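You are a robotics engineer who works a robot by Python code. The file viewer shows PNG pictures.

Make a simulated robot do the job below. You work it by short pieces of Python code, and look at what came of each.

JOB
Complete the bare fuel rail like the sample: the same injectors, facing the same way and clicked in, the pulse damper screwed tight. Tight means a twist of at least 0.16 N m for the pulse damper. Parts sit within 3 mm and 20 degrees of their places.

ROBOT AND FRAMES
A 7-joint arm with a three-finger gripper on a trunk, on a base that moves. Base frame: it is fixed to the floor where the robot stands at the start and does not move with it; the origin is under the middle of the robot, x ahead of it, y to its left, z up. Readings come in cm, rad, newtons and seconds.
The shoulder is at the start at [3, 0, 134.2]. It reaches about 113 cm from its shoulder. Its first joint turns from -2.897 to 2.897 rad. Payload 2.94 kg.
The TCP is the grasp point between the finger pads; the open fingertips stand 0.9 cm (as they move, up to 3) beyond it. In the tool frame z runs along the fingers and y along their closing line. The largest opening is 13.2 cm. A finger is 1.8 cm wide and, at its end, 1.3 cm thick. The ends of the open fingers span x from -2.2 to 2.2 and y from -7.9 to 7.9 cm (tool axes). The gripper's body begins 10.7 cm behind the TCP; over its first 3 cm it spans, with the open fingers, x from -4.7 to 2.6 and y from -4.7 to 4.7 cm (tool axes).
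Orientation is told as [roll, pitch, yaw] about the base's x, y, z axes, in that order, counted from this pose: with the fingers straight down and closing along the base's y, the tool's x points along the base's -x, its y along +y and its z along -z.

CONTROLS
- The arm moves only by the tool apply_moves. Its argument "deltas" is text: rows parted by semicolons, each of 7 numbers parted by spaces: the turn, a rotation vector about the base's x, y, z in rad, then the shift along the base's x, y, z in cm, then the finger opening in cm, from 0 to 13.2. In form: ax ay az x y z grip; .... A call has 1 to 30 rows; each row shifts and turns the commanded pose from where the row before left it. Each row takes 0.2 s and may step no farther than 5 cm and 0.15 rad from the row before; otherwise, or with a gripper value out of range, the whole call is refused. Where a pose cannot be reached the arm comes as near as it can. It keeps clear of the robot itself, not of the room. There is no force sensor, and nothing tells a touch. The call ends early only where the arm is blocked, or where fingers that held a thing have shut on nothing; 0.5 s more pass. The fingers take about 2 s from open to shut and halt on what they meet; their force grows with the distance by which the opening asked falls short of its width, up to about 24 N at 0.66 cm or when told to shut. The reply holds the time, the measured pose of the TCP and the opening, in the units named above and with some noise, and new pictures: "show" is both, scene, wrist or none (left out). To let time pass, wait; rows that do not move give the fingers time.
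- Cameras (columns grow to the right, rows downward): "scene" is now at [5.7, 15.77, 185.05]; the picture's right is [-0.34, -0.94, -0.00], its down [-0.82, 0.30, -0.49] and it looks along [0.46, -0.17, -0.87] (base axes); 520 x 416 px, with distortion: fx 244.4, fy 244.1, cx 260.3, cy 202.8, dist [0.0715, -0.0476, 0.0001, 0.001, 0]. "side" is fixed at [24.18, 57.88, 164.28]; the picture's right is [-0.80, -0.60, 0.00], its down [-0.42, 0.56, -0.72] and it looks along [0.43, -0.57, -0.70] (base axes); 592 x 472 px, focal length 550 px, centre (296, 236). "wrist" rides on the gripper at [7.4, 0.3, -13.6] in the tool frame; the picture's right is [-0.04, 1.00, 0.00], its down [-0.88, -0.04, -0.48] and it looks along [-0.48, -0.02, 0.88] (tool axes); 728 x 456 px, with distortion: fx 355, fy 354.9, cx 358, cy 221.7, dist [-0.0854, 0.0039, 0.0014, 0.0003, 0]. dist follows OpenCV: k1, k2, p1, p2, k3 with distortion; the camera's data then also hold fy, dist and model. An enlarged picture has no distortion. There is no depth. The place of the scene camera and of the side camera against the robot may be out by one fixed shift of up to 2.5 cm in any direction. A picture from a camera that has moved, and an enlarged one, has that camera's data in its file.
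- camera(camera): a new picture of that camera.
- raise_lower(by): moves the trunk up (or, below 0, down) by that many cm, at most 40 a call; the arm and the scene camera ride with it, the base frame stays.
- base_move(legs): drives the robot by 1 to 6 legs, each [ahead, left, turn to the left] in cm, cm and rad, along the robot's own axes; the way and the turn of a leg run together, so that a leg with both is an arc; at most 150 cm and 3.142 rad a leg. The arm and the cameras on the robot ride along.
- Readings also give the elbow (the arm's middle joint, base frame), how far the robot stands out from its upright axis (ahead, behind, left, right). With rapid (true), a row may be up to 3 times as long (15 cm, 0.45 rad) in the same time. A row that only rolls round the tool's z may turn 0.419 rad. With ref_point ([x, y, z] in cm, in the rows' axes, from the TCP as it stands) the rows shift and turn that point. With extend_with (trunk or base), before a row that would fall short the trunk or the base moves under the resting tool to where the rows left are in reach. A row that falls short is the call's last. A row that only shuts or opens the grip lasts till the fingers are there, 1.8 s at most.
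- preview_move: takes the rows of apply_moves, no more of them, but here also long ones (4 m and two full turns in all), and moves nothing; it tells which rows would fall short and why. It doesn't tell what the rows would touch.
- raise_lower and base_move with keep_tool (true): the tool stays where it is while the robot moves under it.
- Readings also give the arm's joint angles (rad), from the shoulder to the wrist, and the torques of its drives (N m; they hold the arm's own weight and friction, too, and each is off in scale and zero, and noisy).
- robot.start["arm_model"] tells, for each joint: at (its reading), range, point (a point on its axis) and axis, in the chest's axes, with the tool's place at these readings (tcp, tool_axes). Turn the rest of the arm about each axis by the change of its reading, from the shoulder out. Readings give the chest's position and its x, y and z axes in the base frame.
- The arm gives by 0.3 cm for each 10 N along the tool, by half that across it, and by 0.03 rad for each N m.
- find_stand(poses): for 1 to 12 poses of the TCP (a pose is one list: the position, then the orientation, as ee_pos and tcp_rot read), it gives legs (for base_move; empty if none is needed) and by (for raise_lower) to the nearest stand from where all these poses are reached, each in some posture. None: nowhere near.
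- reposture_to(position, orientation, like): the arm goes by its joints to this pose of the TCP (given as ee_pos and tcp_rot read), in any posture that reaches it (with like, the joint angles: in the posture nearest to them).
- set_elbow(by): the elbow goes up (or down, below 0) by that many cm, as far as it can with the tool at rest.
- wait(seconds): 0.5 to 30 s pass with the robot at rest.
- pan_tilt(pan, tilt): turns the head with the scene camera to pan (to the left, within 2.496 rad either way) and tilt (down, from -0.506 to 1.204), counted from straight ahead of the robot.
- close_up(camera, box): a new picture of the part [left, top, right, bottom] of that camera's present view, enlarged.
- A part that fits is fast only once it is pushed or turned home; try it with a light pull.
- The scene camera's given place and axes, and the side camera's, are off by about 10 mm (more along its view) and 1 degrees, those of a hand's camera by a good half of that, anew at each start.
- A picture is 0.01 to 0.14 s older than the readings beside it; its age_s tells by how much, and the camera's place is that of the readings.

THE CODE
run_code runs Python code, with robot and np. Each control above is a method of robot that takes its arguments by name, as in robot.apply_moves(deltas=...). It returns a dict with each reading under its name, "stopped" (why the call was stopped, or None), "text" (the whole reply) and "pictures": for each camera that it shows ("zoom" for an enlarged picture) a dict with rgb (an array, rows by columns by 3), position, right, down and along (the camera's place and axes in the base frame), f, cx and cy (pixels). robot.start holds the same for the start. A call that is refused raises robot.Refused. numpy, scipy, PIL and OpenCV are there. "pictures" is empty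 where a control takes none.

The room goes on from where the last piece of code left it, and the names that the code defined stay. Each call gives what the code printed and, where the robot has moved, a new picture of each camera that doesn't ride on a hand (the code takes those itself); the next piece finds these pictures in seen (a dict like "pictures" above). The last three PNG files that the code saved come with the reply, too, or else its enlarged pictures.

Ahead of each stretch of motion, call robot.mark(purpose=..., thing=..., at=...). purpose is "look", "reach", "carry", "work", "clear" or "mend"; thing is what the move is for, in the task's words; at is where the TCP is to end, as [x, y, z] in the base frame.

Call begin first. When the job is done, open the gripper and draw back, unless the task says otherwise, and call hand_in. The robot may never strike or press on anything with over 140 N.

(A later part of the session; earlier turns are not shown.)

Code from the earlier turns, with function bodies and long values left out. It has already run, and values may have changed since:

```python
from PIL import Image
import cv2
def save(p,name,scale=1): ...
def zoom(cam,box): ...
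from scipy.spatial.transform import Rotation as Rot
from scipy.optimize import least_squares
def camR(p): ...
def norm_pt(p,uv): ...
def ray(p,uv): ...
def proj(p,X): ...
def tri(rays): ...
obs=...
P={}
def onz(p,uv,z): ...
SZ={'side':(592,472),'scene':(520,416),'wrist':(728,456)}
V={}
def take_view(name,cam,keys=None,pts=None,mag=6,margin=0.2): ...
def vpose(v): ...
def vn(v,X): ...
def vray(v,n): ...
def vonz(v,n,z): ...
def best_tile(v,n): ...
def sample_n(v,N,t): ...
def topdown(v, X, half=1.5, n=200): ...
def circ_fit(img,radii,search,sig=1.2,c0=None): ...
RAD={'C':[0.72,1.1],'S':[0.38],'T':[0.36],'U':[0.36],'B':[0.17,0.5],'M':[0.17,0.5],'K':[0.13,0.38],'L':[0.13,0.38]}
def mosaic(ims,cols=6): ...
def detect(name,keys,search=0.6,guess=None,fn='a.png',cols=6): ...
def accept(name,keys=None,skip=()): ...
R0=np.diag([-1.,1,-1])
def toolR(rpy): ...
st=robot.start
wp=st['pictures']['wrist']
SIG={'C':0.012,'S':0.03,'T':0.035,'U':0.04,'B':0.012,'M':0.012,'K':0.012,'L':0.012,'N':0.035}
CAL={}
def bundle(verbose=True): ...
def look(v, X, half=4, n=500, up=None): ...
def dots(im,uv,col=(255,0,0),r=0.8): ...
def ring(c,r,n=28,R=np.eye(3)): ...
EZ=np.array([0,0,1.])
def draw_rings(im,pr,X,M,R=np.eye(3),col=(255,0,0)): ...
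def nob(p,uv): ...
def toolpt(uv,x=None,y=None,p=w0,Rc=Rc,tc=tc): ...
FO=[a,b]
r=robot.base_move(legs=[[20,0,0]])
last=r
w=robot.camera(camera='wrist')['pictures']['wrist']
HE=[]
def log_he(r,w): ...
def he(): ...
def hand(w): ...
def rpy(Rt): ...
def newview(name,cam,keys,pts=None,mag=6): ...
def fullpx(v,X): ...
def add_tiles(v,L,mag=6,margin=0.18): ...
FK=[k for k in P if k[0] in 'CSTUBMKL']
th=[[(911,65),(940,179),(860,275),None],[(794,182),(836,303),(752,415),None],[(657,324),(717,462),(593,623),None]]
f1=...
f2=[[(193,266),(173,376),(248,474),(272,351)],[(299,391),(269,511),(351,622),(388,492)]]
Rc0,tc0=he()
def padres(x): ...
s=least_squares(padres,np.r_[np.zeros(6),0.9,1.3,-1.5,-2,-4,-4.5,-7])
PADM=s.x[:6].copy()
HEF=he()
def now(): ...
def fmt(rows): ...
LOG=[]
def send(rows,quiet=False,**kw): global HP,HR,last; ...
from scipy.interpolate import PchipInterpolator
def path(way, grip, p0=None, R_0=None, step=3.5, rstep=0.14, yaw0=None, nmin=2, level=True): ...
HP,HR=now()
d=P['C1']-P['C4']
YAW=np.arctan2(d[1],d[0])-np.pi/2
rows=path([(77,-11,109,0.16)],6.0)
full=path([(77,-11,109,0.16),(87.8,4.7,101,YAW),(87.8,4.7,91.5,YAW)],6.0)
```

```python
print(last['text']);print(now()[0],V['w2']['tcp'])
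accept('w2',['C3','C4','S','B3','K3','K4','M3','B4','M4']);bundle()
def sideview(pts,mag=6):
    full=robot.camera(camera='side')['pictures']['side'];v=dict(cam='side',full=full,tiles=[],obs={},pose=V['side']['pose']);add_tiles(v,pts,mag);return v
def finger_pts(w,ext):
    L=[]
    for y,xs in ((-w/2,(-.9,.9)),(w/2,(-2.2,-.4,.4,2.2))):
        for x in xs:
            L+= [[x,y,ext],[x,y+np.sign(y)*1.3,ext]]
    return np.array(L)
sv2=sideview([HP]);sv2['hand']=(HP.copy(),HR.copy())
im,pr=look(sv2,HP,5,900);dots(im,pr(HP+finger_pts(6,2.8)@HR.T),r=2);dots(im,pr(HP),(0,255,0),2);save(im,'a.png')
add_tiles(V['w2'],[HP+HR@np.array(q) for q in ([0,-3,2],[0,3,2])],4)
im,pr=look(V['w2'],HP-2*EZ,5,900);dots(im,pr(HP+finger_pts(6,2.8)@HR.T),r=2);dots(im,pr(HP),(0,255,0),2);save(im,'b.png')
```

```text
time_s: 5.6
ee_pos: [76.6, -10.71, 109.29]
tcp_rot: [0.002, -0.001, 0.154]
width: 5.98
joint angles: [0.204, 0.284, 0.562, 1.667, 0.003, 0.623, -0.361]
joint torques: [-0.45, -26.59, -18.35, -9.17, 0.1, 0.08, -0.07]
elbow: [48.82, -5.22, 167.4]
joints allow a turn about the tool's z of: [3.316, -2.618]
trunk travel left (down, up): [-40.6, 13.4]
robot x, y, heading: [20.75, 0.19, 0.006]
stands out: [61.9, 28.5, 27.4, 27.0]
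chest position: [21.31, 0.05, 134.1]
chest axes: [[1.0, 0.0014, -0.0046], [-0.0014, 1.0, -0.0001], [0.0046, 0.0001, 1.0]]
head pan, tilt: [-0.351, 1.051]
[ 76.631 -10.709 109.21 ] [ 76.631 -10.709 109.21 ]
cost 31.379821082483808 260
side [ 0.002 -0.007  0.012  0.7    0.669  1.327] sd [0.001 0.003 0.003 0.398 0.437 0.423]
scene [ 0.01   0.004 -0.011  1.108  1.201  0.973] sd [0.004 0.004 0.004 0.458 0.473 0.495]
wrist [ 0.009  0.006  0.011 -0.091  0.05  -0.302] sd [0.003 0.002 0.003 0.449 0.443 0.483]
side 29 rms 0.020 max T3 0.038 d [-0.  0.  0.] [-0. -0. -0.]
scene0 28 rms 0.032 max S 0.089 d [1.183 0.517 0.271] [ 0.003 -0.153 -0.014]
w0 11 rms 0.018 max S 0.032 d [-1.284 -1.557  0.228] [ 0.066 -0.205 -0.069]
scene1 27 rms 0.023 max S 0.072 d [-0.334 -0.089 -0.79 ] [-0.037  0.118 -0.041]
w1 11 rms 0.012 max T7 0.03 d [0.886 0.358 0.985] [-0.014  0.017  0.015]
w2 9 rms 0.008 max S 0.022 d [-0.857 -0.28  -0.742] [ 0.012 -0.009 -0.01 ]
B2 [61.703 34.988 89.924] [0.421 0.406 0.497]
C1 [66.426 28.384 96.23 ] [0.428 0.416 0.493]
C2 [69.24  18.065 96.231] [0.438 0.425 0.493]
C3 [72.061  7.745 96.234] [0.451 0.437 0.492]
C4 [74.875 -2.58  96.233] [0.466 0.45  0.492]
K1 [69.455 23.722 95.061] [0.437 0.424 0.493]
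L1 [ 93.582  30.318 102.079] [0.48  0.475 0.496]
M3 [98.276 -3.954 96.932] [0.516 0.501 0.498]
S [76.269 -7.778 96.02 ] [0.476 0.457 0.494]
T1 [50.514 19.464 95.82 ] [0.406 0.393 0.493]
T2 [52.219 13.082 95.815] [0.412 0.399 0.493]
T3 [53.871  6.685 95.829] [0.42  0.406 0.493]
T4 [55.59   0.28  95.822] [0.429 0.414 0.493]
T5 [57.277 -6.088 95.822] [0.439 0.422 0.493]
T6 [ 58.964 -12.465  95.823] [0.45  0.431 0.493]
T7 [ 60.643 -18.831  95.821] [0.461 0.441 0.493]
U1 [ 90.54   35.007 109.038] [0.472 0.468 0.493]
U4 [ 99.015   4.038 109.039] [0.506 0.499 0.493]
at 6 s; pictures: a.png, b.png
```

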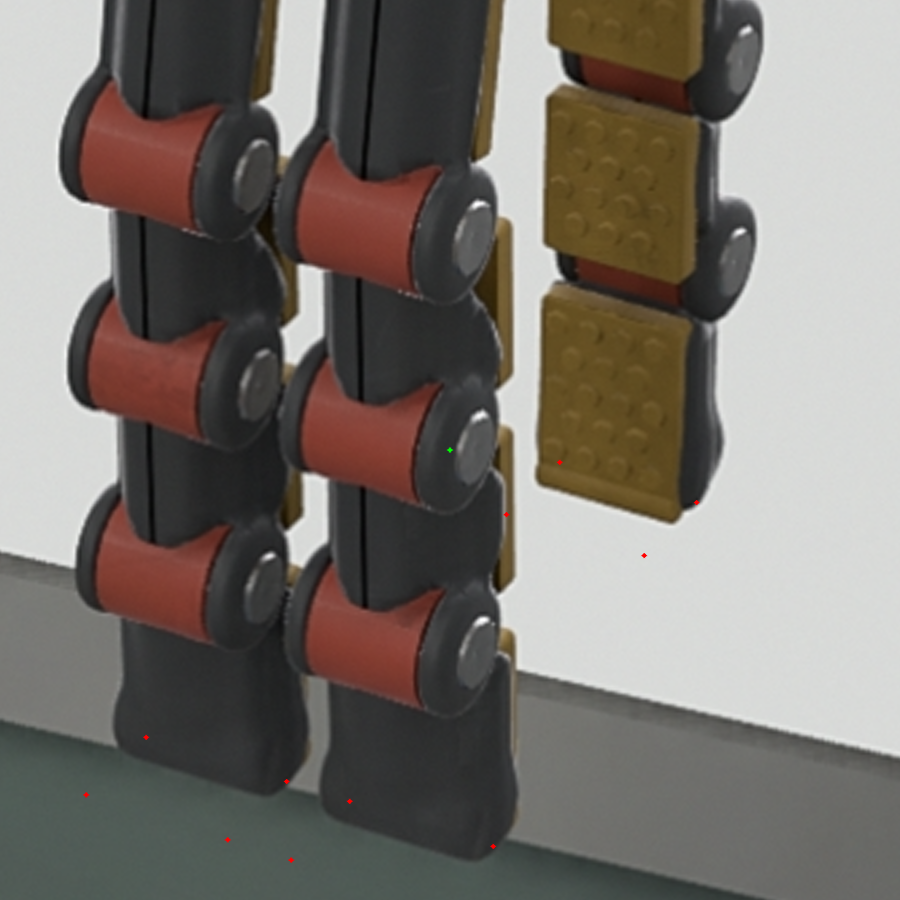

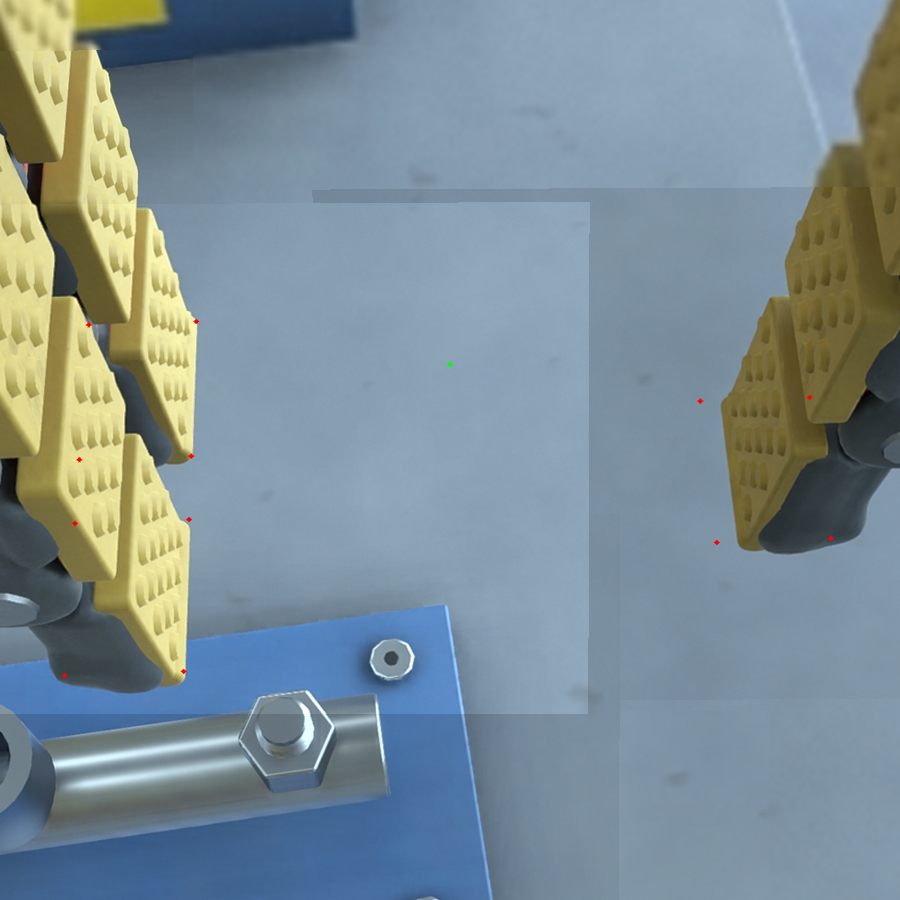

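```python
Rc0,tc0=HEF
# tool-frame observations: (view, hand pose, tool point fn(ext), normalised obs, sigma)
TOBS=[]
h0=hand(V['w0']['full'])
for pads,p,y,xc in ((th,FO[0],-6.6,0),(f1,FO[1],6.6,1.28),(f2,FO[1],6.6,-1.28)):
    for uv,sx in zip(pads[0][:2],(1,-1)): TOBS.append(('wrist','w0',[xc+sx*0.87,y],'open',nob(p,np.array(uv)/1.6),0.04))
_,prs=look(sv2,HP,5,900);_,prw=look(V['w2'],HP-2*EZ,5,900)
for uv,xy in (((721,402),(-.87,-3)),((738,550),(.87,-3)),((198,322),(-2.15,3)),((193,462),(-.41,3)),((190,526),(.41,3)),((186,684),(2.15,3))): TOBS.append(('wrist','w2',xy,'w6',prw.inv(uv),0.04))
for uv,xy in (((535,484),(-.87,-3)),((675,525),(.87,-3))): TOBS.append(('side','w2',xy,'w6',prs.inv(uv),0.04))
EXT={'open':0.9,'w6':2.8}
def bundle(verbose=True,show='CSTN'):
    names=[n for n in V if V[n]['obs']]
    keys=sorted({k for n in names for k in V[n]['obs']})
    nk=len(keys);ki={k:i for i,k in enumerate(keys)};ek=list(EXT);ne=len(ek)
    groups=[[k for k in keys if k[0]==c] for c in 'CTUBMKL']
    P0=np.array([P[k] for k in keys])
    for n in names: V[n]['R0']=camR(V[n]['full'])
    def unpack(x):
        X=x[:3*nk].reshape(-1,3);m=x[3*nk:3*nk+18].reshape(3,6);pv=x[3*nk+18:-ne].reshape(-1,6);return X,dict(zip(['side','scene','wrist'],m)),pv,dict(zip(ek,x[-ne:]))
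    rod=lambda r: cv2.Rodrigues(np.array(r,float))[0]
    def pose(v,m,d):
        R=v['R0'] if 'R0' in v else camR(v['full']);t=np.array(v['full']['position'],float);mm=m[v['cam']]
        t2=t+R.T@mm[3:];R2=rod(mm[:3])@R;dR=rod(d[:3]);c=v.get('tcp',t)
        return R2@dR.T,c+dR@(t2-c)+d[3:]
    pre={n:([ki[k] for k in V[n]['obs']],np.array(list(V[n]['obs'].values())),np.array([SIG[k[0]] for k in V[n]['obs']])[:,None]*(1.5 if V[n]['cam']=='scene' else 1)) for n in names}
    hs={n:hand(V[n]['full']) for n in names if V[n]['cam']=='wrist'}
    def res(x,rep=False):
        X,m,pv,ex=unpack(x);r=[];out={};ps={};dd=dict(zip(names,pv))
        for n,d in zip(names,pv):
            v=V[n];R,t=ps[n]=pose(v,m,d);ii,o,s=pre[n];c=(X[ii]-t)@R.T
            e=c[:,:2]-o*c[:,2:];r.append((e/s).ravel())
            if rep: out[n]=dict(zip(v['obs'],np.linalg.norm(e,axis=1).round(3)))
            sg={'side':[1e-5]*3+[1e-3]*3,'scene':[0.004]*3+[0.3]*3,'wrist':WSG}[v['cam']]
            r.append(d/np.array(v.get('sg',sg)))
        te=[]
        for cam,n,xy,e,o,s in TOBS:
            p,Rt=hs[n];Y=p+rod(dd[n][:3])@Rt@np.array([xy[0],xy[1],ex[e]])+dd[n][3:]
            R,t=ps[n if cam=='wrist' else cam];c=R@(Y-t);te.append(c[:2]-o*c[2]);r.append(te[-1]/s)
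        r.append([(ex['open']-0.9)/0.04])
        for c,(a,b) in dict(side=(0.015,1.5),scene=(0.015,1.5),wrist=(0.008,0.5)).items(): r+= [m[c][:3]/a,m[c][3:]/b]
        for gk in groups:
            if len(gk)>1: z=X[[ki[k] for k in gk],2];r.append((z-z.mean())/0.015)
        r.append(((X-P0)/20).ravel())
        return (out,np.array(te)) if rep else np.concatenate(r)
    x0=np.concatenate([P0.ravel(),np.concatenate([CAL.get(c,np.zeros(6)) for c in ['side','scene','wrist']])]+[V[n].get('d',np.zeros(6)) for n in names]+[[EXT[k] for k in ek]])
    s=least_squares(res,x0,loss='soft_l1',f_scale=2.0,x_scale='jac',max_nfev=30);X,m,pv,ex=unpack(s.x)
    cov=np.linalg.pinv(s.jac.T@s.jac);sdv=np.sqrt(np.diag(cov));CAL.update(m);EXT.update(ex)
    for k in keys: P[k]=X[ki[k]].copy()
    for n,d in zip(names,pv): V[n]['d']=d.copy()
    for n in V: V[n]['pose']=pose(V[n],m,V[n].get('d',np.zeros(6)))
    if verbose:
        print('cost',round(s.cost,1),len(s.fun)-len(s.x),{k:round(float(e),3) for k,e in ex.items()})
        for i,c in enumerate(m):
            if c!='scene': print(c,m[c][:3]*1000,m[c][3:],'sd',sdv[3*nk+6*i:3*nk+6*i+6])
        out,te=res(s.x,True);print('tool pts',np.linalg.norm(te,axis=1))
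        for n,o in out.items():
            kk=max(o,key=o.get);print(n,len(o),'rms %.3f'%np.sqrt(np.mean(np.square(list(o.values())))),'max',kk,o[kk],'d',V[n]['d'][:3]*1000,V[n]['d'][3:])
        for k in keys:
            if k[0] in show: print(k,P[k],sdv[3*ki[k]:3*ki[k]+3])
WSG=[0.002]*3+[0.06]*3
bundle(show='CS')
P['D'],e=tri([vray(V[n],nob(*o)) for n,o in zip(('side','scene0'),obs['D'])]);print(P['D'],e)
RAD['D']=[1.8];SIG['D']=0.04
ims=[]
for n in ('side','scene0','scene1'):
    detect(n,['D'],0.4,None,'c.png',1);ims.append(np.array(Image.open('c.png')))
save(mosaic(ims,3),'c.png',2)
```

```text
cost 39.4 287 {'open': 0.895, 'w6': 2.986}
side [ 2.935 -8.029 11.546] [0.255 0.995 1.947] sd [0.001 0.003 0.002 0.259 0.158 0.253]
wrist [8.674 6.876 9.393] [0.036 0.003 0.477] sd [0.003 0.002 0.002 0.04  0.05  0.049]
tool pts [0.022 0.035 0.064 0.011 0.027 0.046 0.056 0.027 0.05  0.012 0.027 0.037 0.028 0.054]
side 29 rms 0.020 max T2 0.039 d [-0.  0.  0.] [ 0. -0. -0.]
scene0 28 rms 0.032 max S 0.087 d [1.137 0.537 0.249] [ 0.019 -0.137 -0.019]
w0 11 rms 0.019 max T7 0.031 d [-1.275 -1.425  0.488] [ 0.081 -0.124 -0.044]
scene1 27 rms 0.023 max S 0.069 d [-0.278 -0.067 -0.82 ] [-0.039  0.107 -0.057]
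w1 11 rms 0.012 max T7 0.031 d [0.887 0.362 1.255] [-0.024  0.065  0.027]
w2 9 rms 0.008 max S 0.022 d [-0.69  -0.858 -0.621] [ 0.017 -0.048 -0.016]
C1 [66.793 28.456 95.561] [0.119 0.14  0.109]
C2 [69.593 18.143 95.562] [0.102 0.116 0.109]
C3 [72.401  7.828 95.564] [0.088 0.094 0.109]
C4 [75.197 -2.487 95.565] [0.077 0.075 0.108]
S [76.58  -7.678 95.355] [0.078 0.07  0.112]
[87.426  4.753 89.978] [np.float64(0.002515214310884879), np.float64(0.002515214310899154)]
at 6 s; pictures: c.png
```

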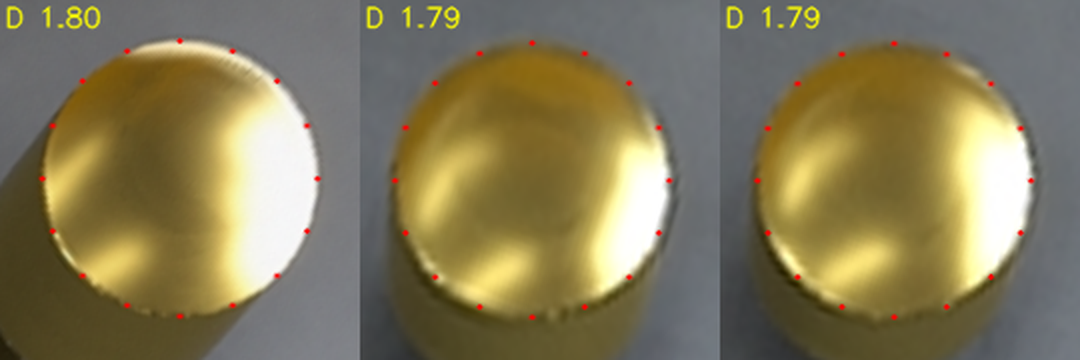

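```python
for n in ('side','scene0','scene1'): accept(n,['D'])
bundle(False);print(P['D'])
robot.mark(purpose='reach',thing='pulse damper',at=[87.4,4.75,91.6])
D=P['D']
send(path([(D[0]-2.0,D[1]-2.5,102.5,0.25),(D[0],D[1],96.5,YAW)],6.0,step=3.0))
newview('w3','wrist',FK+['D'],mag=4);detect('w3',FK+['D'],0.6,None,'b.png',7);save(V['w3']['full'],'a.png',1.5)
```

```text
[87.323  4.855 90.111]
t 8.7 stop None hand [87.425  4.873 96.556] [-0.     0.007  0.26 ] ee [87.48, 4.81, 96.52] w 5.98
  q [-0.073, 0.681, 0.534, 1.323, -0.003, 0.604, -0.182] tau [-0.51, -34.29, -18.64, -8.62, 0.24, -0.07, -0.15] trunk [-40.6, 13.4]
at 9 s; pictures: scene, side, b.png, a.png
```

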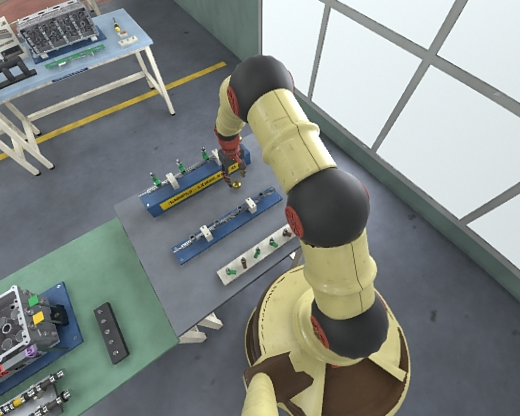

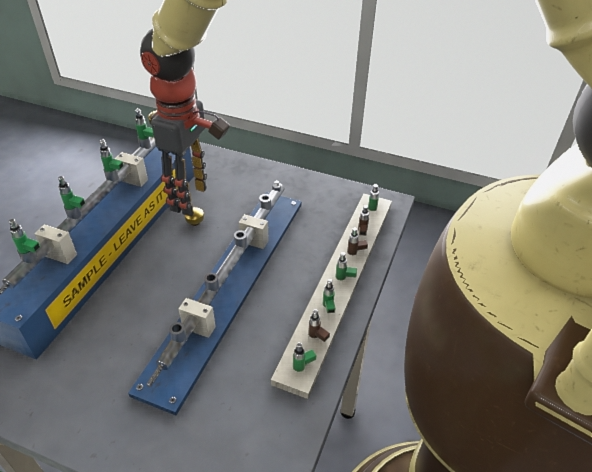

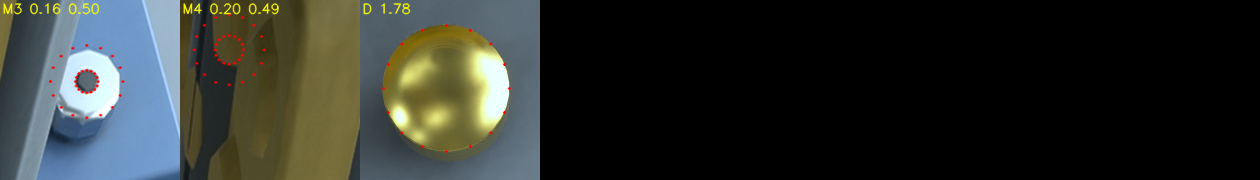

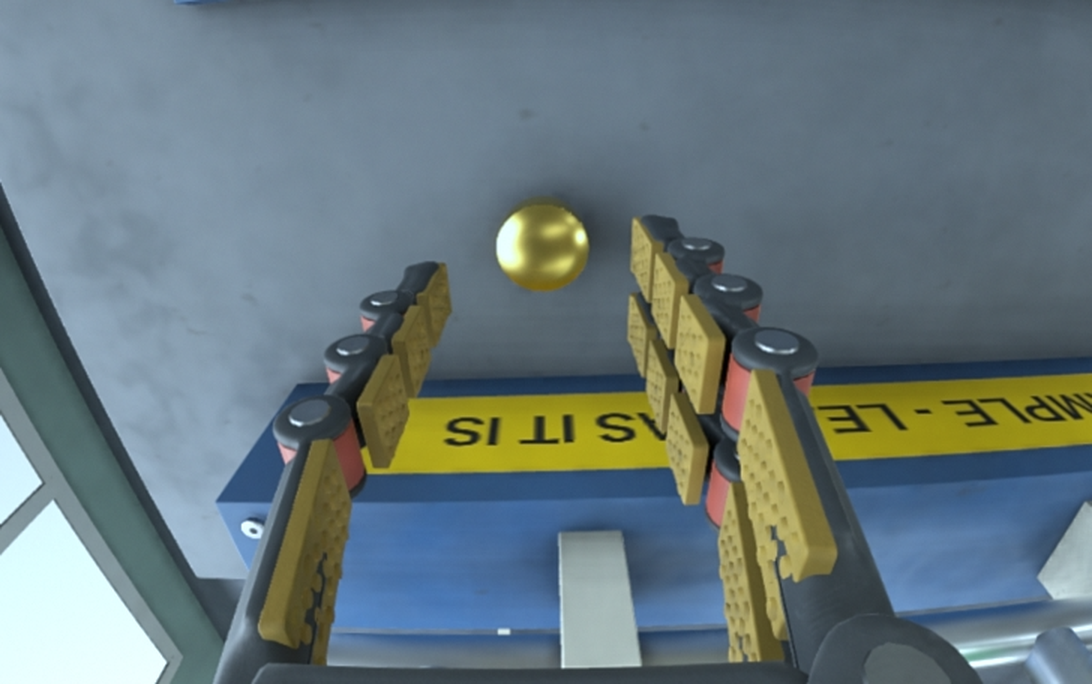

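```python
accept('w3',['D','M3']);bundle(show='DS')
D=P['D'];Dw=vonz(V['w3'],V['w3']['obs']['D'],D[2])-V['w3']['d'][3:];print(Dw)
CP,CR=HP.copy(),HR.copy()   # commanded pose, tracked from here
_send=send
def send(rows,quiet=False,**kw):
    global CP,CR
    r=_send(rows,quiet,**kw)
    for row in rows: CR=Rot.from_rotvec(row[:3]).as_matrix()@CR;CP=CP+np.array(row[3:6])
    LOG[-1].update(cp=CP.copy(),cR=CR.copy())
    if not quiet: print('  meas-cmd',HP-CP,Rot.from_matrix(HR@CR.T).as_rotvec()*1000,'chest',r['chest position'],r['chest axes'][2])
    return r
rows=path([(Dw[0],Dw[1],91.7,YAW)],5.0,step=2.0)
send(rows)
send([[0,0,0,0,0,0,2.6]])
newview('g1','wrist',['D'],mag=4);sv=sideview([P['D']])
DM=[(0,1.8),(-1.25,1.8),(-2.4,0.95)]
ims=[]
for v in (V['g1'],sv):
    im,pr=look(v,P['D'],4,640);draw_rings(im,pr,P['D'],DM);ims.append(im)
save(mosaic(ims,2),'a.png')
```

```text
cost 39.9 297 {'open': 0.895, 'w6': 2.987}
side [ 2.641 -7.129 11.126] [0.305 1.038 1.853] sd [0.001 0.002 0.002 0.245 0.145 0.182]
wrist [9.617 6.276 9.349] [ 0.025 -0.014  0.472] sd [0.002 0.002 0.002 0.037 0.045 0.049]
tool pts [0.023 0.033 0.068 0.009 0.029 0.047 0.058 0.028 0.052 0.012 0.027 0.038 0.034 0.05 ]
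side 30 rms 0.020 max T2 0.039 d [-0.  0.  0.] [ 0. -0. -0.]
scene0 29 rms 0.032 max S 0.087 d [1.126 0.511 0.257] [ 0.009 -0.139 -0.028]
w0 11 rms 0.019 max T7 0.032 d [-1.46  -1.426  0.557] [ 0.066 -0.126 -0.056]
scene1 28 rms 0.023 max S 0.069 d [-0.239 -0.1   -0.801] [-0.032  0.109 -0.047]
w1 11 rms 0.013 max T7 0.032 d [0.836 0.281 1.313] [-0.026  0.066  0.029]
w2 9 rms 0.008 max S 0.023 d [-0.573 -1.066 -0.462] [ 0.032 -0.024 -0.   ]
w3 2 rms 0.006 max D 0.009 d [ 0.011  0.197 -0.126] [-0.011 -0.022 -0.018]
D [87.337  4.922 90.156] [0.076 0.061 0.112]
S [76.609 -7.644 95.36 ] [0.06  0.048 0.09 ]
[87.348  4.953 90.174]
t 10.0 stop None hand [87.321  4.901 91.701] [-0.    -0.003  0.26 ] ee [87.23, 5.03, 91.75] w 4.99
  q [-0.073, 0.757, 0.555, 1.281, 0.002, 0.539, -0.185] tau [-1.19, -35.28, -18.84, -8.04, 0.03, -0.06, -0.01] trunk [-40.6, 13.4]
  meas-cmd [-0.027 -0.052  0.001] [ 0.649 -2.807  0.919] chest [21.49, 0.19, 134.12] [0.0062, 0.0013, 1.0]
t 11.2 stop None hand [87.302  4.832 91.586] [-0.002  0.001  0.26 ] ee [87.32, 4.88, 91.74] w 3.52
  q [-0.075, 0.759, 0.553, 1.279, 0.0, 0.543, -0.183] tau [-0.81, -34.75, -18.64, -8.61, 0.09, 0.03, -0.1] trunk [-40.6, 13.4]
  meas-cmd [-0.046 -0.12  -0.114] [-1.931  0.084  0.423] chest [21.48, 0.2, 134.12] [0.0061, 0.0014, 1.0]
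at 11 s; pictures: scene, side, a.png
```

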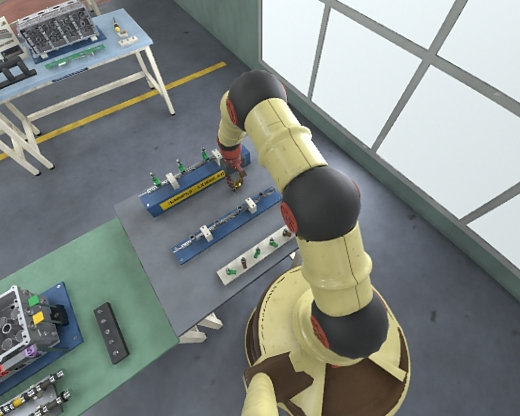

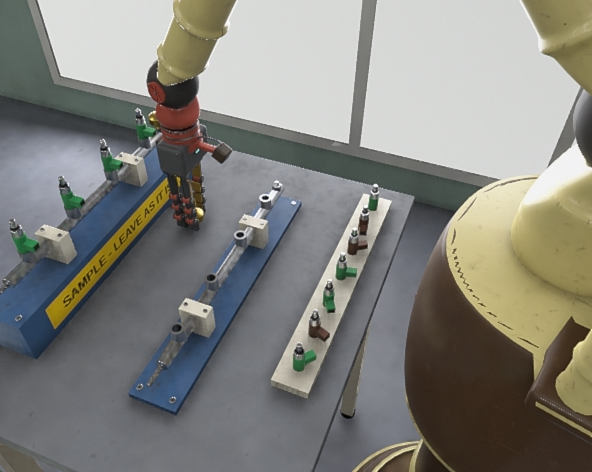

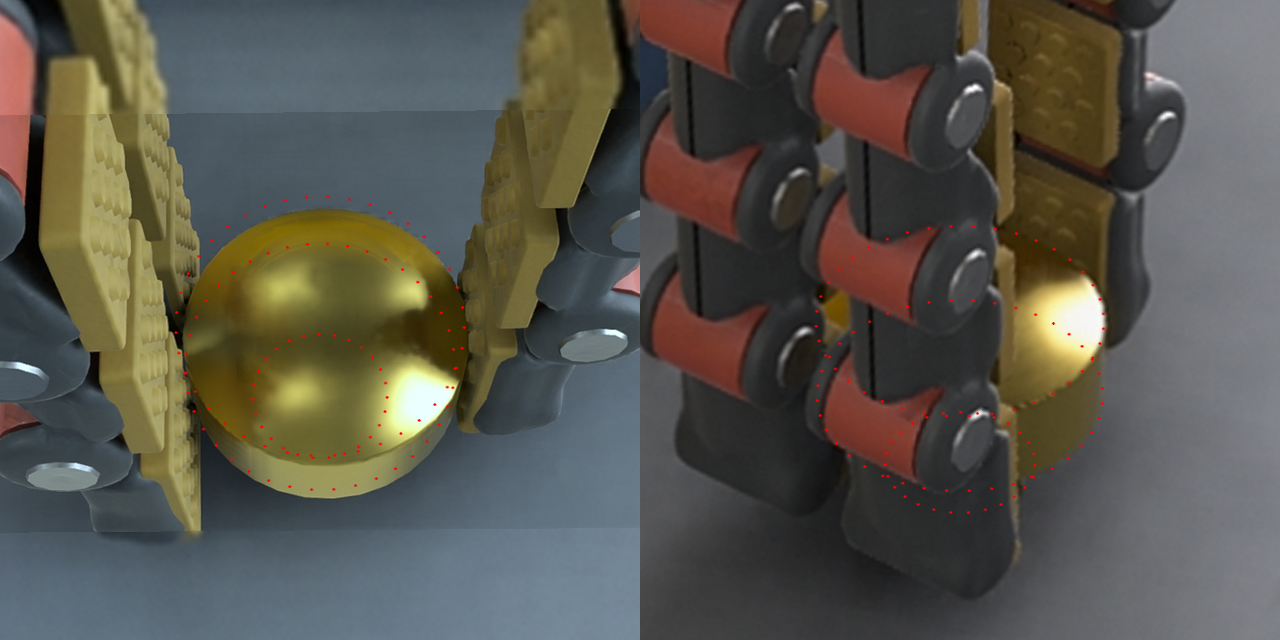

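```python
S=P['S'];GRASP_D=(HP.copy(),HR.copy())
def go(way,grip,quiet=False,**kw):
    rows=path(way,grip,p0=CP,R_0=CR,**kw);r=None
    assert len(rows)<=30,len(rows)
    return send(rows,quiet)
way=[(CP[0]-0.3,CP[1]-0.2,97,YAW+0.03),(84,1.2,102.5,0.8),(78.5,-5.5,103,2.0),(S[0],S[1],101.2,2.7)]
rows=path(way,2.6,p0=CP,R_0=CR,step=3,rstep=0.147);print(len(rows),robot.preview_move(deltas=fmt(rows))['text'])
robot.mark(purpose='carry',thing='pulse damper',at=[S[0],S[1],99.3])
go(way,2.6,step=3,rstep=0.147)
newview('w4','wrist',FK,[HP-1.6*EZ],mag=4);detect('w4',FK,0.6,None,'b.png',7);save(V['w4']['full'],'a.png',1.5)
```

```text
20 every row is in reach
t 16.3 stop None hand [ 76.563  -7.685 101.231] [ 0.003 -0.008  2.697] ee [76.44, -7.57, 101.28] w 3.52
  q [0.148, 0.389, 0.641, 1.618, 0.003, 0.496, -2.847] tau [-1.6, -28.77, -17.52, -7.67, -0.01, -0.06, -0.08] trunk [-40.6, 13.4]
  meas-cmd [-0.046 -0.041  0.031] [ 0.688  8.89  -2.742] chest [21.25, 0.18, 134.02] [0.005, 0.0002, 1.0]
at 16 s; pictures: scene, side, b.png, a.png
```

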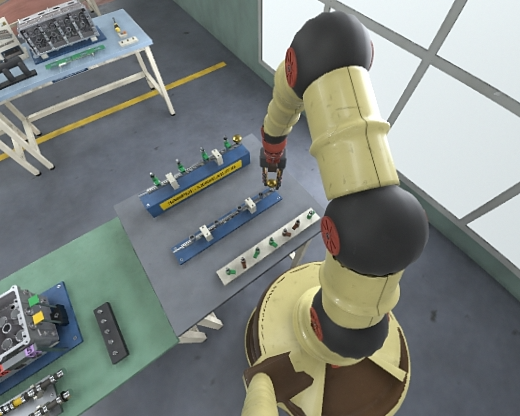

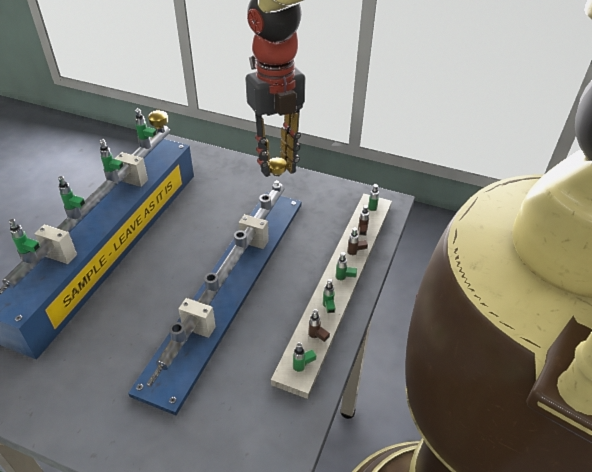

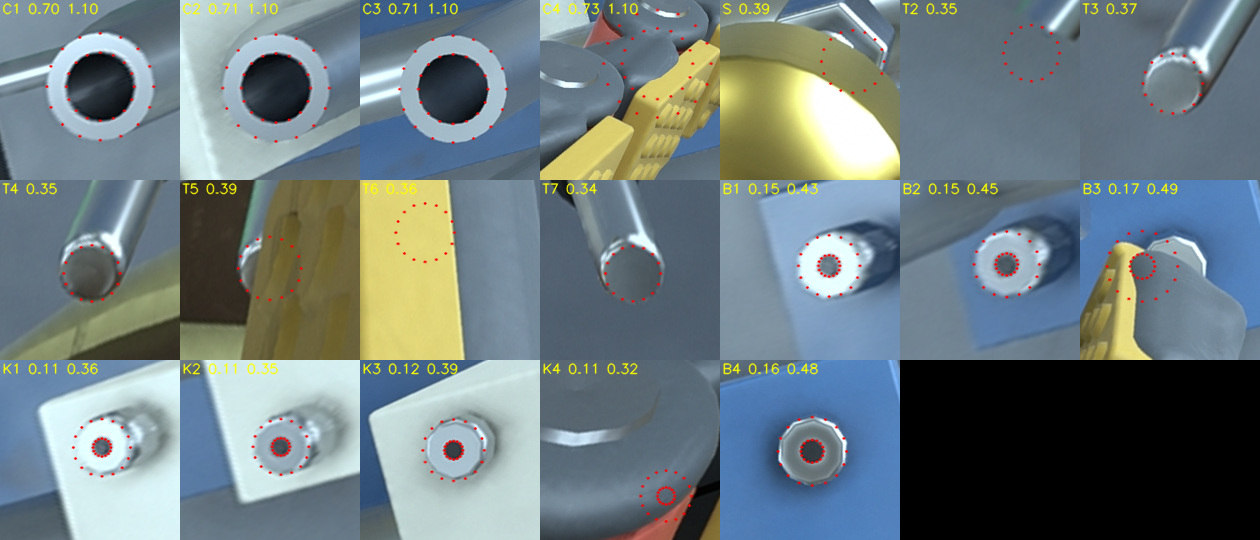

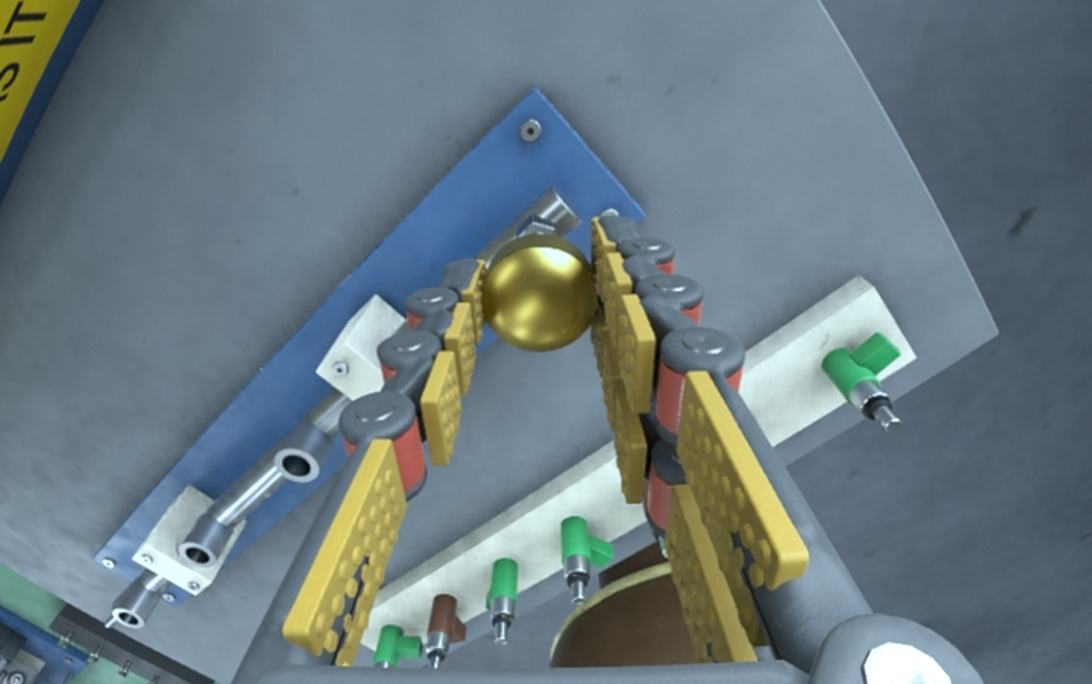

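```python
accept('w4',['C1','C2','C3','T3','T4','T7','B1','B2','K1','K2','K3','B4']);bundle(show='CST')
def sceneview(name,pts,keys=('B2','K1','K2','K3','K4','L1','L2','L3','L4','M2','M3','B3')):
    v=newview(name,'scene',list(keys),pts);detect(name,list(keys),0.7,None,'c.png',6);return v
Dg=HP-1.65*EZ
sv=sideview([Dg-1.5*EZ]);sc2=sceneview('scene2',[Dg-1.5*EZ])
ims=[]
for v in (V['w4'],sv,sc2):
    im,pr=look(v,Dg-1.5*EZ,3.2,640);draw_rings(im,pr,Dg,DM);draw_rings(im,pr,P['S'],[(0,0.4)],col=(0,255,0));ims.append(im)
save(mosaic(ims[:2],2),'a.png');save(ims[2],'b.png')
```

```text
cost 41.7 321 {'open': 0.895, 'w6': 2.987}
side [ 2.557 -7.351 11.117] [0.285 1.046 1.877] sd [0.001 0.002 0.001 0.197 0.12  0.172]
wrist [9.603 7.22  9.605] [ 0.042 -0.014  0.472] sd [0.001 0.002 0.002 0.03  0.034 0.048]
tool pts [0.021 0.035 0.068 0.008 0.03  0.045 0.058 0.028 0.051 0.012 0.027 0.038 0.031 0.052]
side 30 rms 0.020 max T3 0.044 d [-0.  0.  0.] [ 0. -0. -0.]
scene0 29 rms 0.032 max S 0.087 d [1.153 0.537 0.248] [ 0.013 -0.139 -0.025]
w0 11 rms 0.020 max T3 0.036 d [-0.655 -1.302  0.656] [ 0.066 -0.126 -0.051]
scene1 28 rms 0.023 max S 0.069 d [-0.284 -0.117 -0.808] [-0.035  0.11  -0.051]
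w1 11 rms 0.012 max T7 0.028 d [1.463 0.431 1.382] [-0.026  0.07   0.037]
w2 9 rms 0.008 max S 0.022 d [-0.212 -0.851 -0.499] [ 0.031 -0.022 -0.002]
w3 2 rms 0.007 max D 0.01 d [ 0.114  0.306 -0.285] [-0.017 -0.027 -0.027]
w4 12 rms 0.011 max T3 0.027 d [ 1.66  -0.327  0.135] [0.007 0.    0.005]
C1 [66.806 28.509 95.562] [0.083 0.079 0.074]
C2 [69.612 18.189 95.562] [0.066 0.063 0.074]
C3 [72.423  7.868 95.564] [0.051 0.049 0.074]
C4 [75.222 -2.454 95.566] [0.041 0.038 0.074]
S [76.607 -7.648 95.357] [0.045 0.039 0.081]
T1 [50.886 19.601 95.156] [0.082 0.085 0.078]
T2 [52.587 13.219 95.151] [0.07  0.075 0.078]
T3 [54.241  6.83  95.161] [0.062 0.065 0.077]
T4 [55.94   0.413 95.16 ] [0.053 0.059 0.077]
T5 [57.626 -5.948 95.157] [0.049 0.054 0.078]
T6 [ 59.306 -12.322  95.158] [0.048 0.052 0.078]
T7 [ 60.977 -18.687  95.157] [0.047 0.048 0.077]
at 16 s; pictures: c.png, a.png, b.png
```

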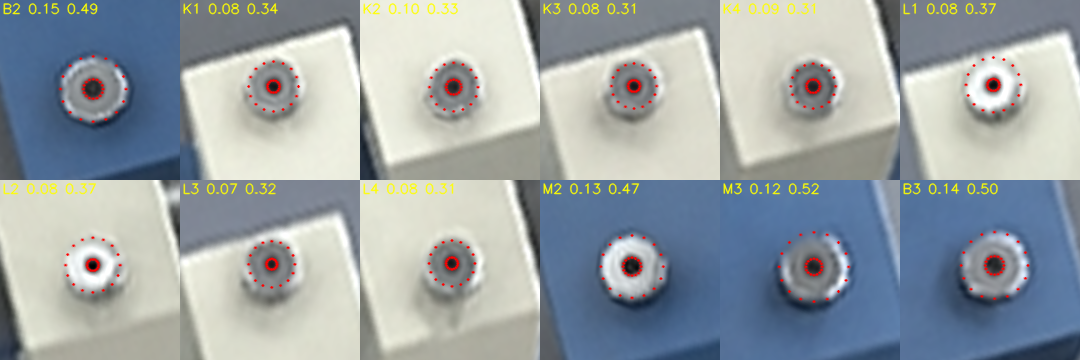

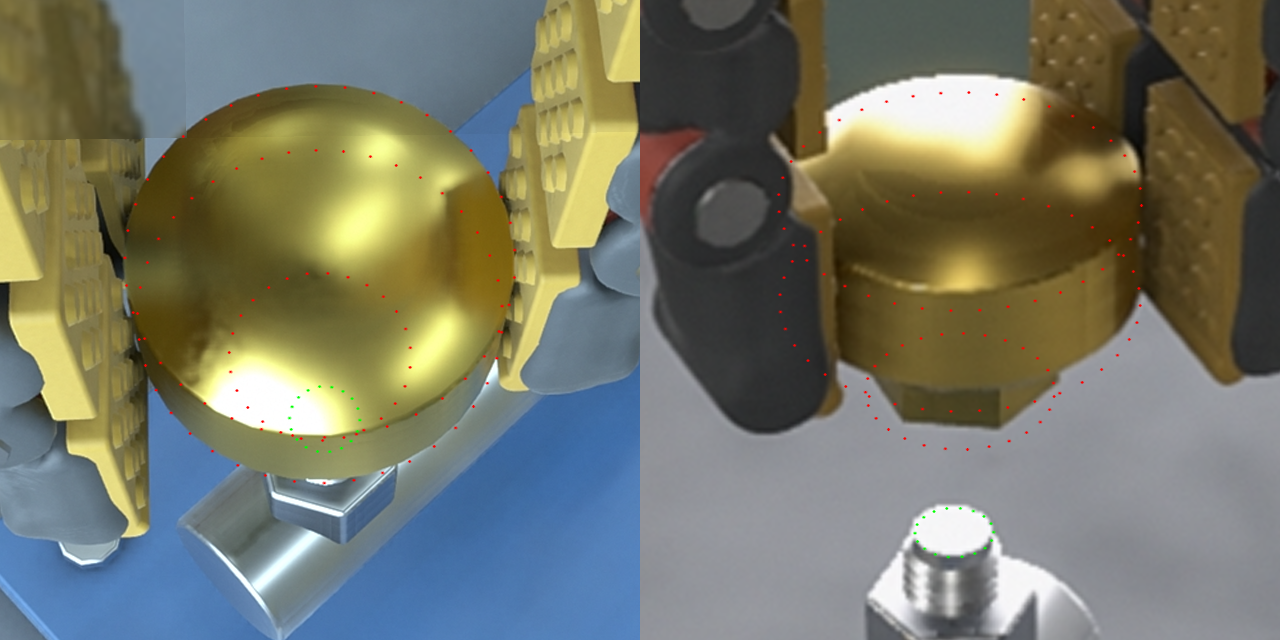

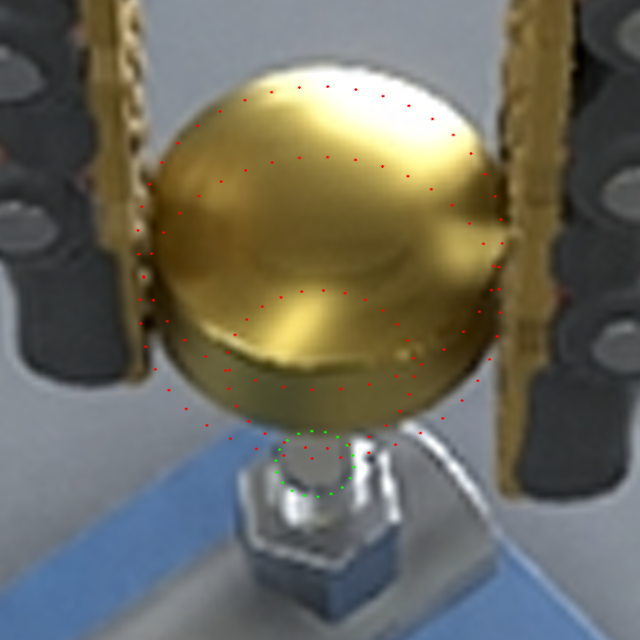

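```python
accept('scene2');bundle(False)
views=[V['w4'],sv,V['scene2']]
# projectors as drawn (scene2 had no per-view correction then)
sc2_old=dict(V['scene2']);sc2_old['pose']=posefn(V['scene2'],CAL,np.zeros(6))
prs_=[look(v,Dg-1.5*EZ,3.2,640)[1] for v in (V['w4'],sv,sc2_old)]
pts=[[(0,[(320,437),(200,395),(440,400),(160,350),(480,362),(126,262),(513,262),(320,84)]),(1,[(320,479),(200,437),(440,440)])],
[(0,[(320,293),(200,265),(440,265),(480,235)]),(1,[(320,391),(200,360),(440,362),(497,300)])],
[(0,[(325,366),(200,325),(450,332),(151,225)]),(1,[(325,432),(210,400),(440,402)])]]
def dres(x):
    r=[]
    for v,pr,pp in zip(views,prs_,pts):
        for lv,L in pp:
            for uv in L:
                Y=vonz(v,pr.inv(uv),x[2]-lv*x[4]);r.append(np.linalg.norm(Y[:2]-x[:2])-x[3])
    return np.array(r)
s=least_squares(dres,np.r_[Dg,1.8,1.25]);print(s.x,s.fun.std(),'hand',HP,'in tool',HR.T@(s.x[:3]-HP),'S',P['S'])
Dg=s.x[:3].copy();DM=[(0,s.x[3]),(-s.x[4],s.x[3]),(-2.4,0.95)]
ims=[]
for v in views:
    im,pr=look(v,Dg-1.5*EZ,3.2,480);draw_rings(im,pr,Dg,DM);draw_rings(im,pr,P['S'],[(0,0.4)],col=(0,255,0));ims.append(im)
save(mosaic(ims,3),'a.png')
for rows in ([[0,0,-0.4,0,0,-0.012,2.6]]*3,):
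    try: print(robot.preview_move(deltas=fmt(rows))['text'])
    except Exception as e: print(e)
print(last['joints allow a turn about the tool\'s z of'])
```

```text
[76.607 -7.731 99.724  1.77   1.204] 0.030512280318981535 hand [ 76.563  -7.685 101.231] in tool [0.072 0.018 1.506] S [76.607 -7.648 95.356]
every row is in reach
[5.76, -0.175]
at 16 s; pictures: scene, side, a.png
```

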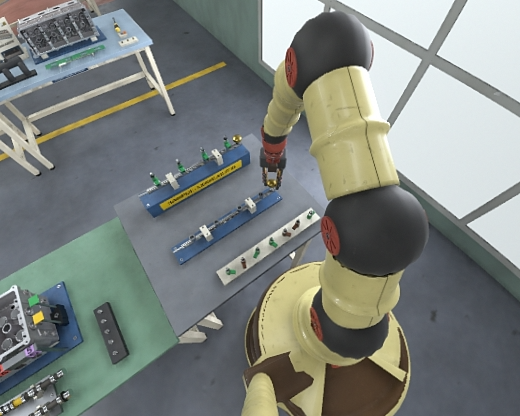

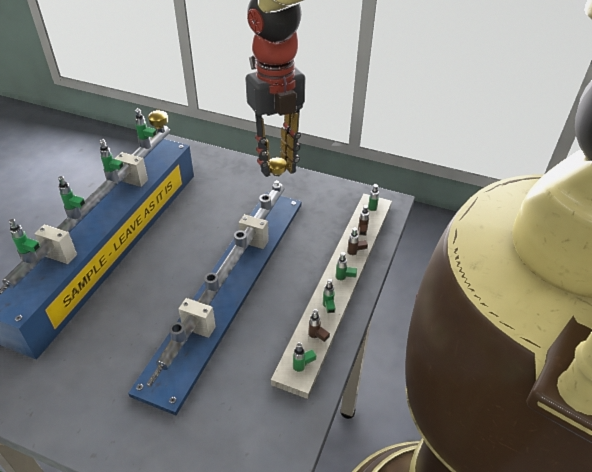

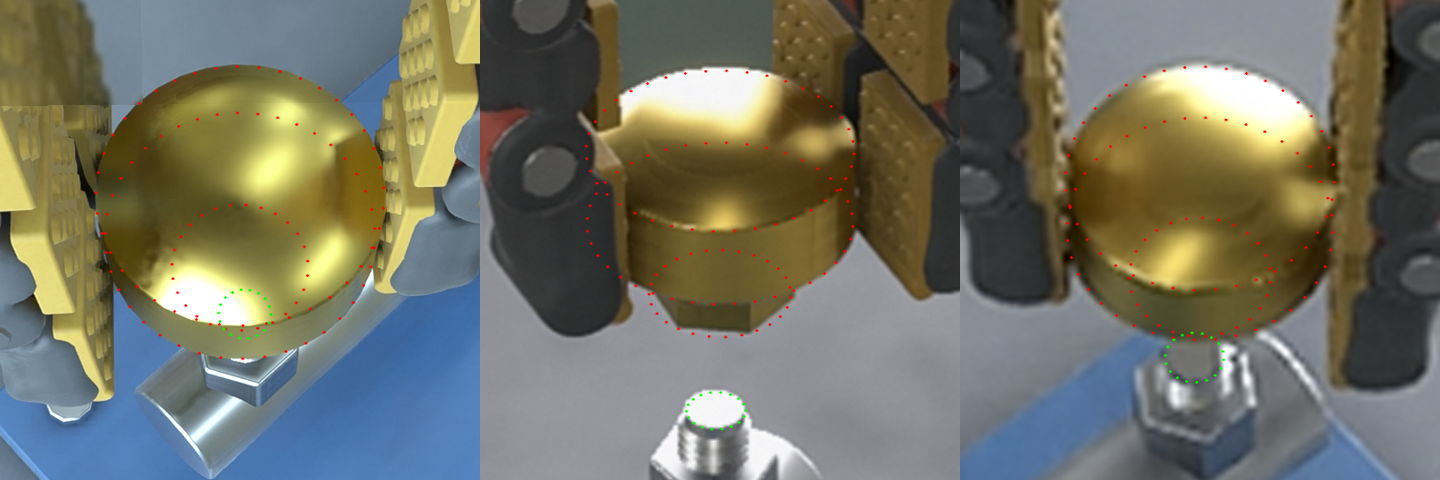

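```python
S=P['S']
robot.mark(purpose='carry',thing='pulse damper',at=[S[0],S[1],98.9])
go([(S[0]-0.02,S[1]+0.06,99.8,2.7),(S[0]-0.02,S[1]+0.06,98.85,2.7)],2.6,step=0.8)
def damper_pic(fn='a.png',scene=True):
    Dg=HP+HR@np.array([0.05,0.02,1.506]);sv=sideview([S+1.0*EZ]);vs=[sv]
    if scene:
        v=newview('tmp','scene',[],[S+EZ]);v['pose']=posefn(v,CAL,V['scene2']['d']);vs.append(v)
    ims=[]
    for v in vs:
        im,pr=look(v,S+0.6*EZ,2.8,640);draw_rings(im,pr,Dg,DM);draw_rings(im,pr,S,[(-0.8,0.93)],col=(0,255,0));ims.append(im)
    save(mosaic(ims,len(ims)),fn);return sv
DV=[damper_pic()]
```

```text
t 17.6 stop None hand [76.616 -7.575 99.099] [ 0.001 -0.005  2.705] ee [76.53, -7.62, 99.08] w 3.52
  q [0.147, 0.428, 0.656, 1.597, 0.005, 0.464, -2.855] tau [-0.13, -24.98, -15.9, -6.47, 0.05, -0.18, -0.06] trunk [-40.6, 13.4]
  meas-cmd [0.029 0.013 0.249] [1.606 5.188 5.211] chest [21.18, 0.06, 133.99] [0.0045, 0.0003, 1.0]
at 18 s; pictures: scene, side, a.png
```

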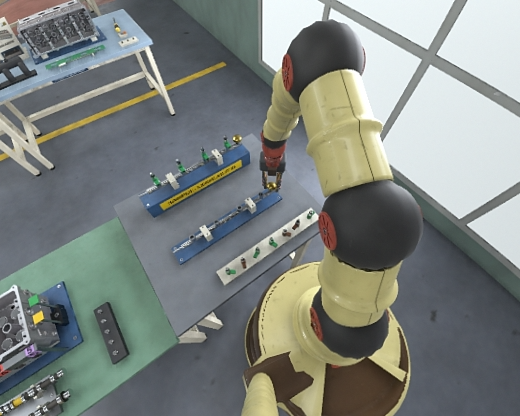

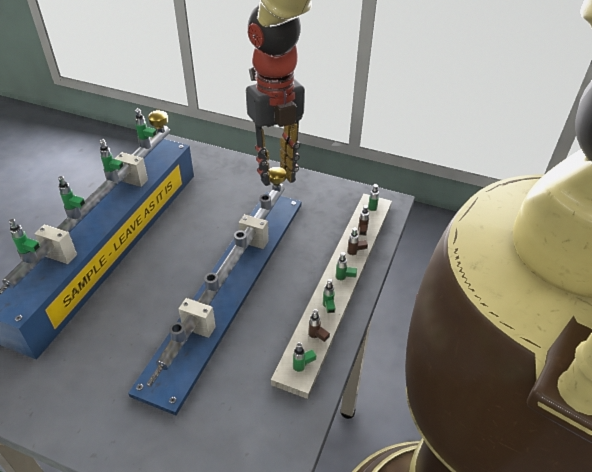

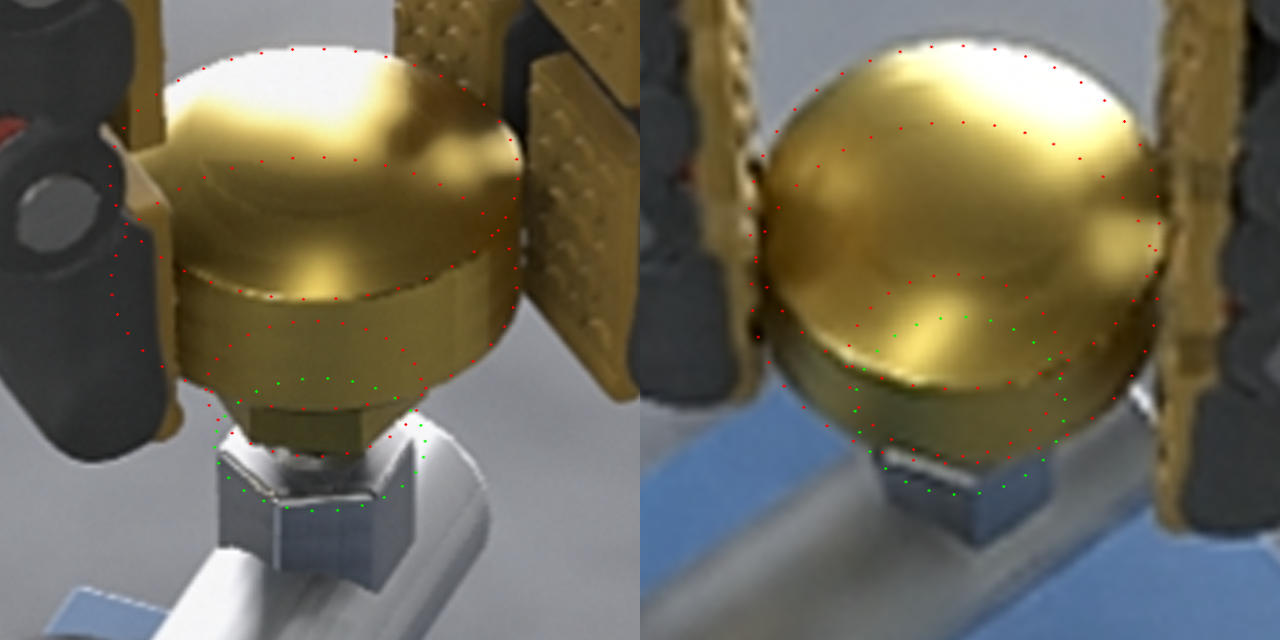

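```python
def roll_rows(ang,dz,grip,rmax=0.38):
    n=2
    while True:
        prof=np.minimum(1,np.minimum(np.arange(n)+1,n-np.arange(n))/2.0)
        if prof.sum()*rmax>=abs(ang): break
        n+=1
    f=prof/prof.sum();return [[0,0,ang*a,0,0,dz*a,grip] for a in f]
robot.mark(purpose='work',thing='pulse damper',at=[S[0],S[1],98.85])
send(roll_rows(-5.65,-0.1,2.6))
DV.append(damper_pic());print(last['joints allow a turn about the tool\'s z of'])
```

```text
t 21.2 stop None hand [76.577 -7.559 98.915] [ 0.001 -0.007 -2.945] ee [76.44, -7.59, 99.01] w 3.52
  q [0.145, 0.422, 0.672, 1.585, -0.007, 0.468, 2.81] tau [-1.37, -27.71, -16.19, -7.4, 0.28, -0.74, -0.08] trunk [-40.6, 13.4]
  meas-cmd [-0.01   0.028  0.165] [-2.616  7.067  5.151] chest [21.14, 0.04, 133.98] [0.0043, 0.0001, 1.0]
[0.175, -5.76]
at 21 s; pictures: scene, side, a.png
```

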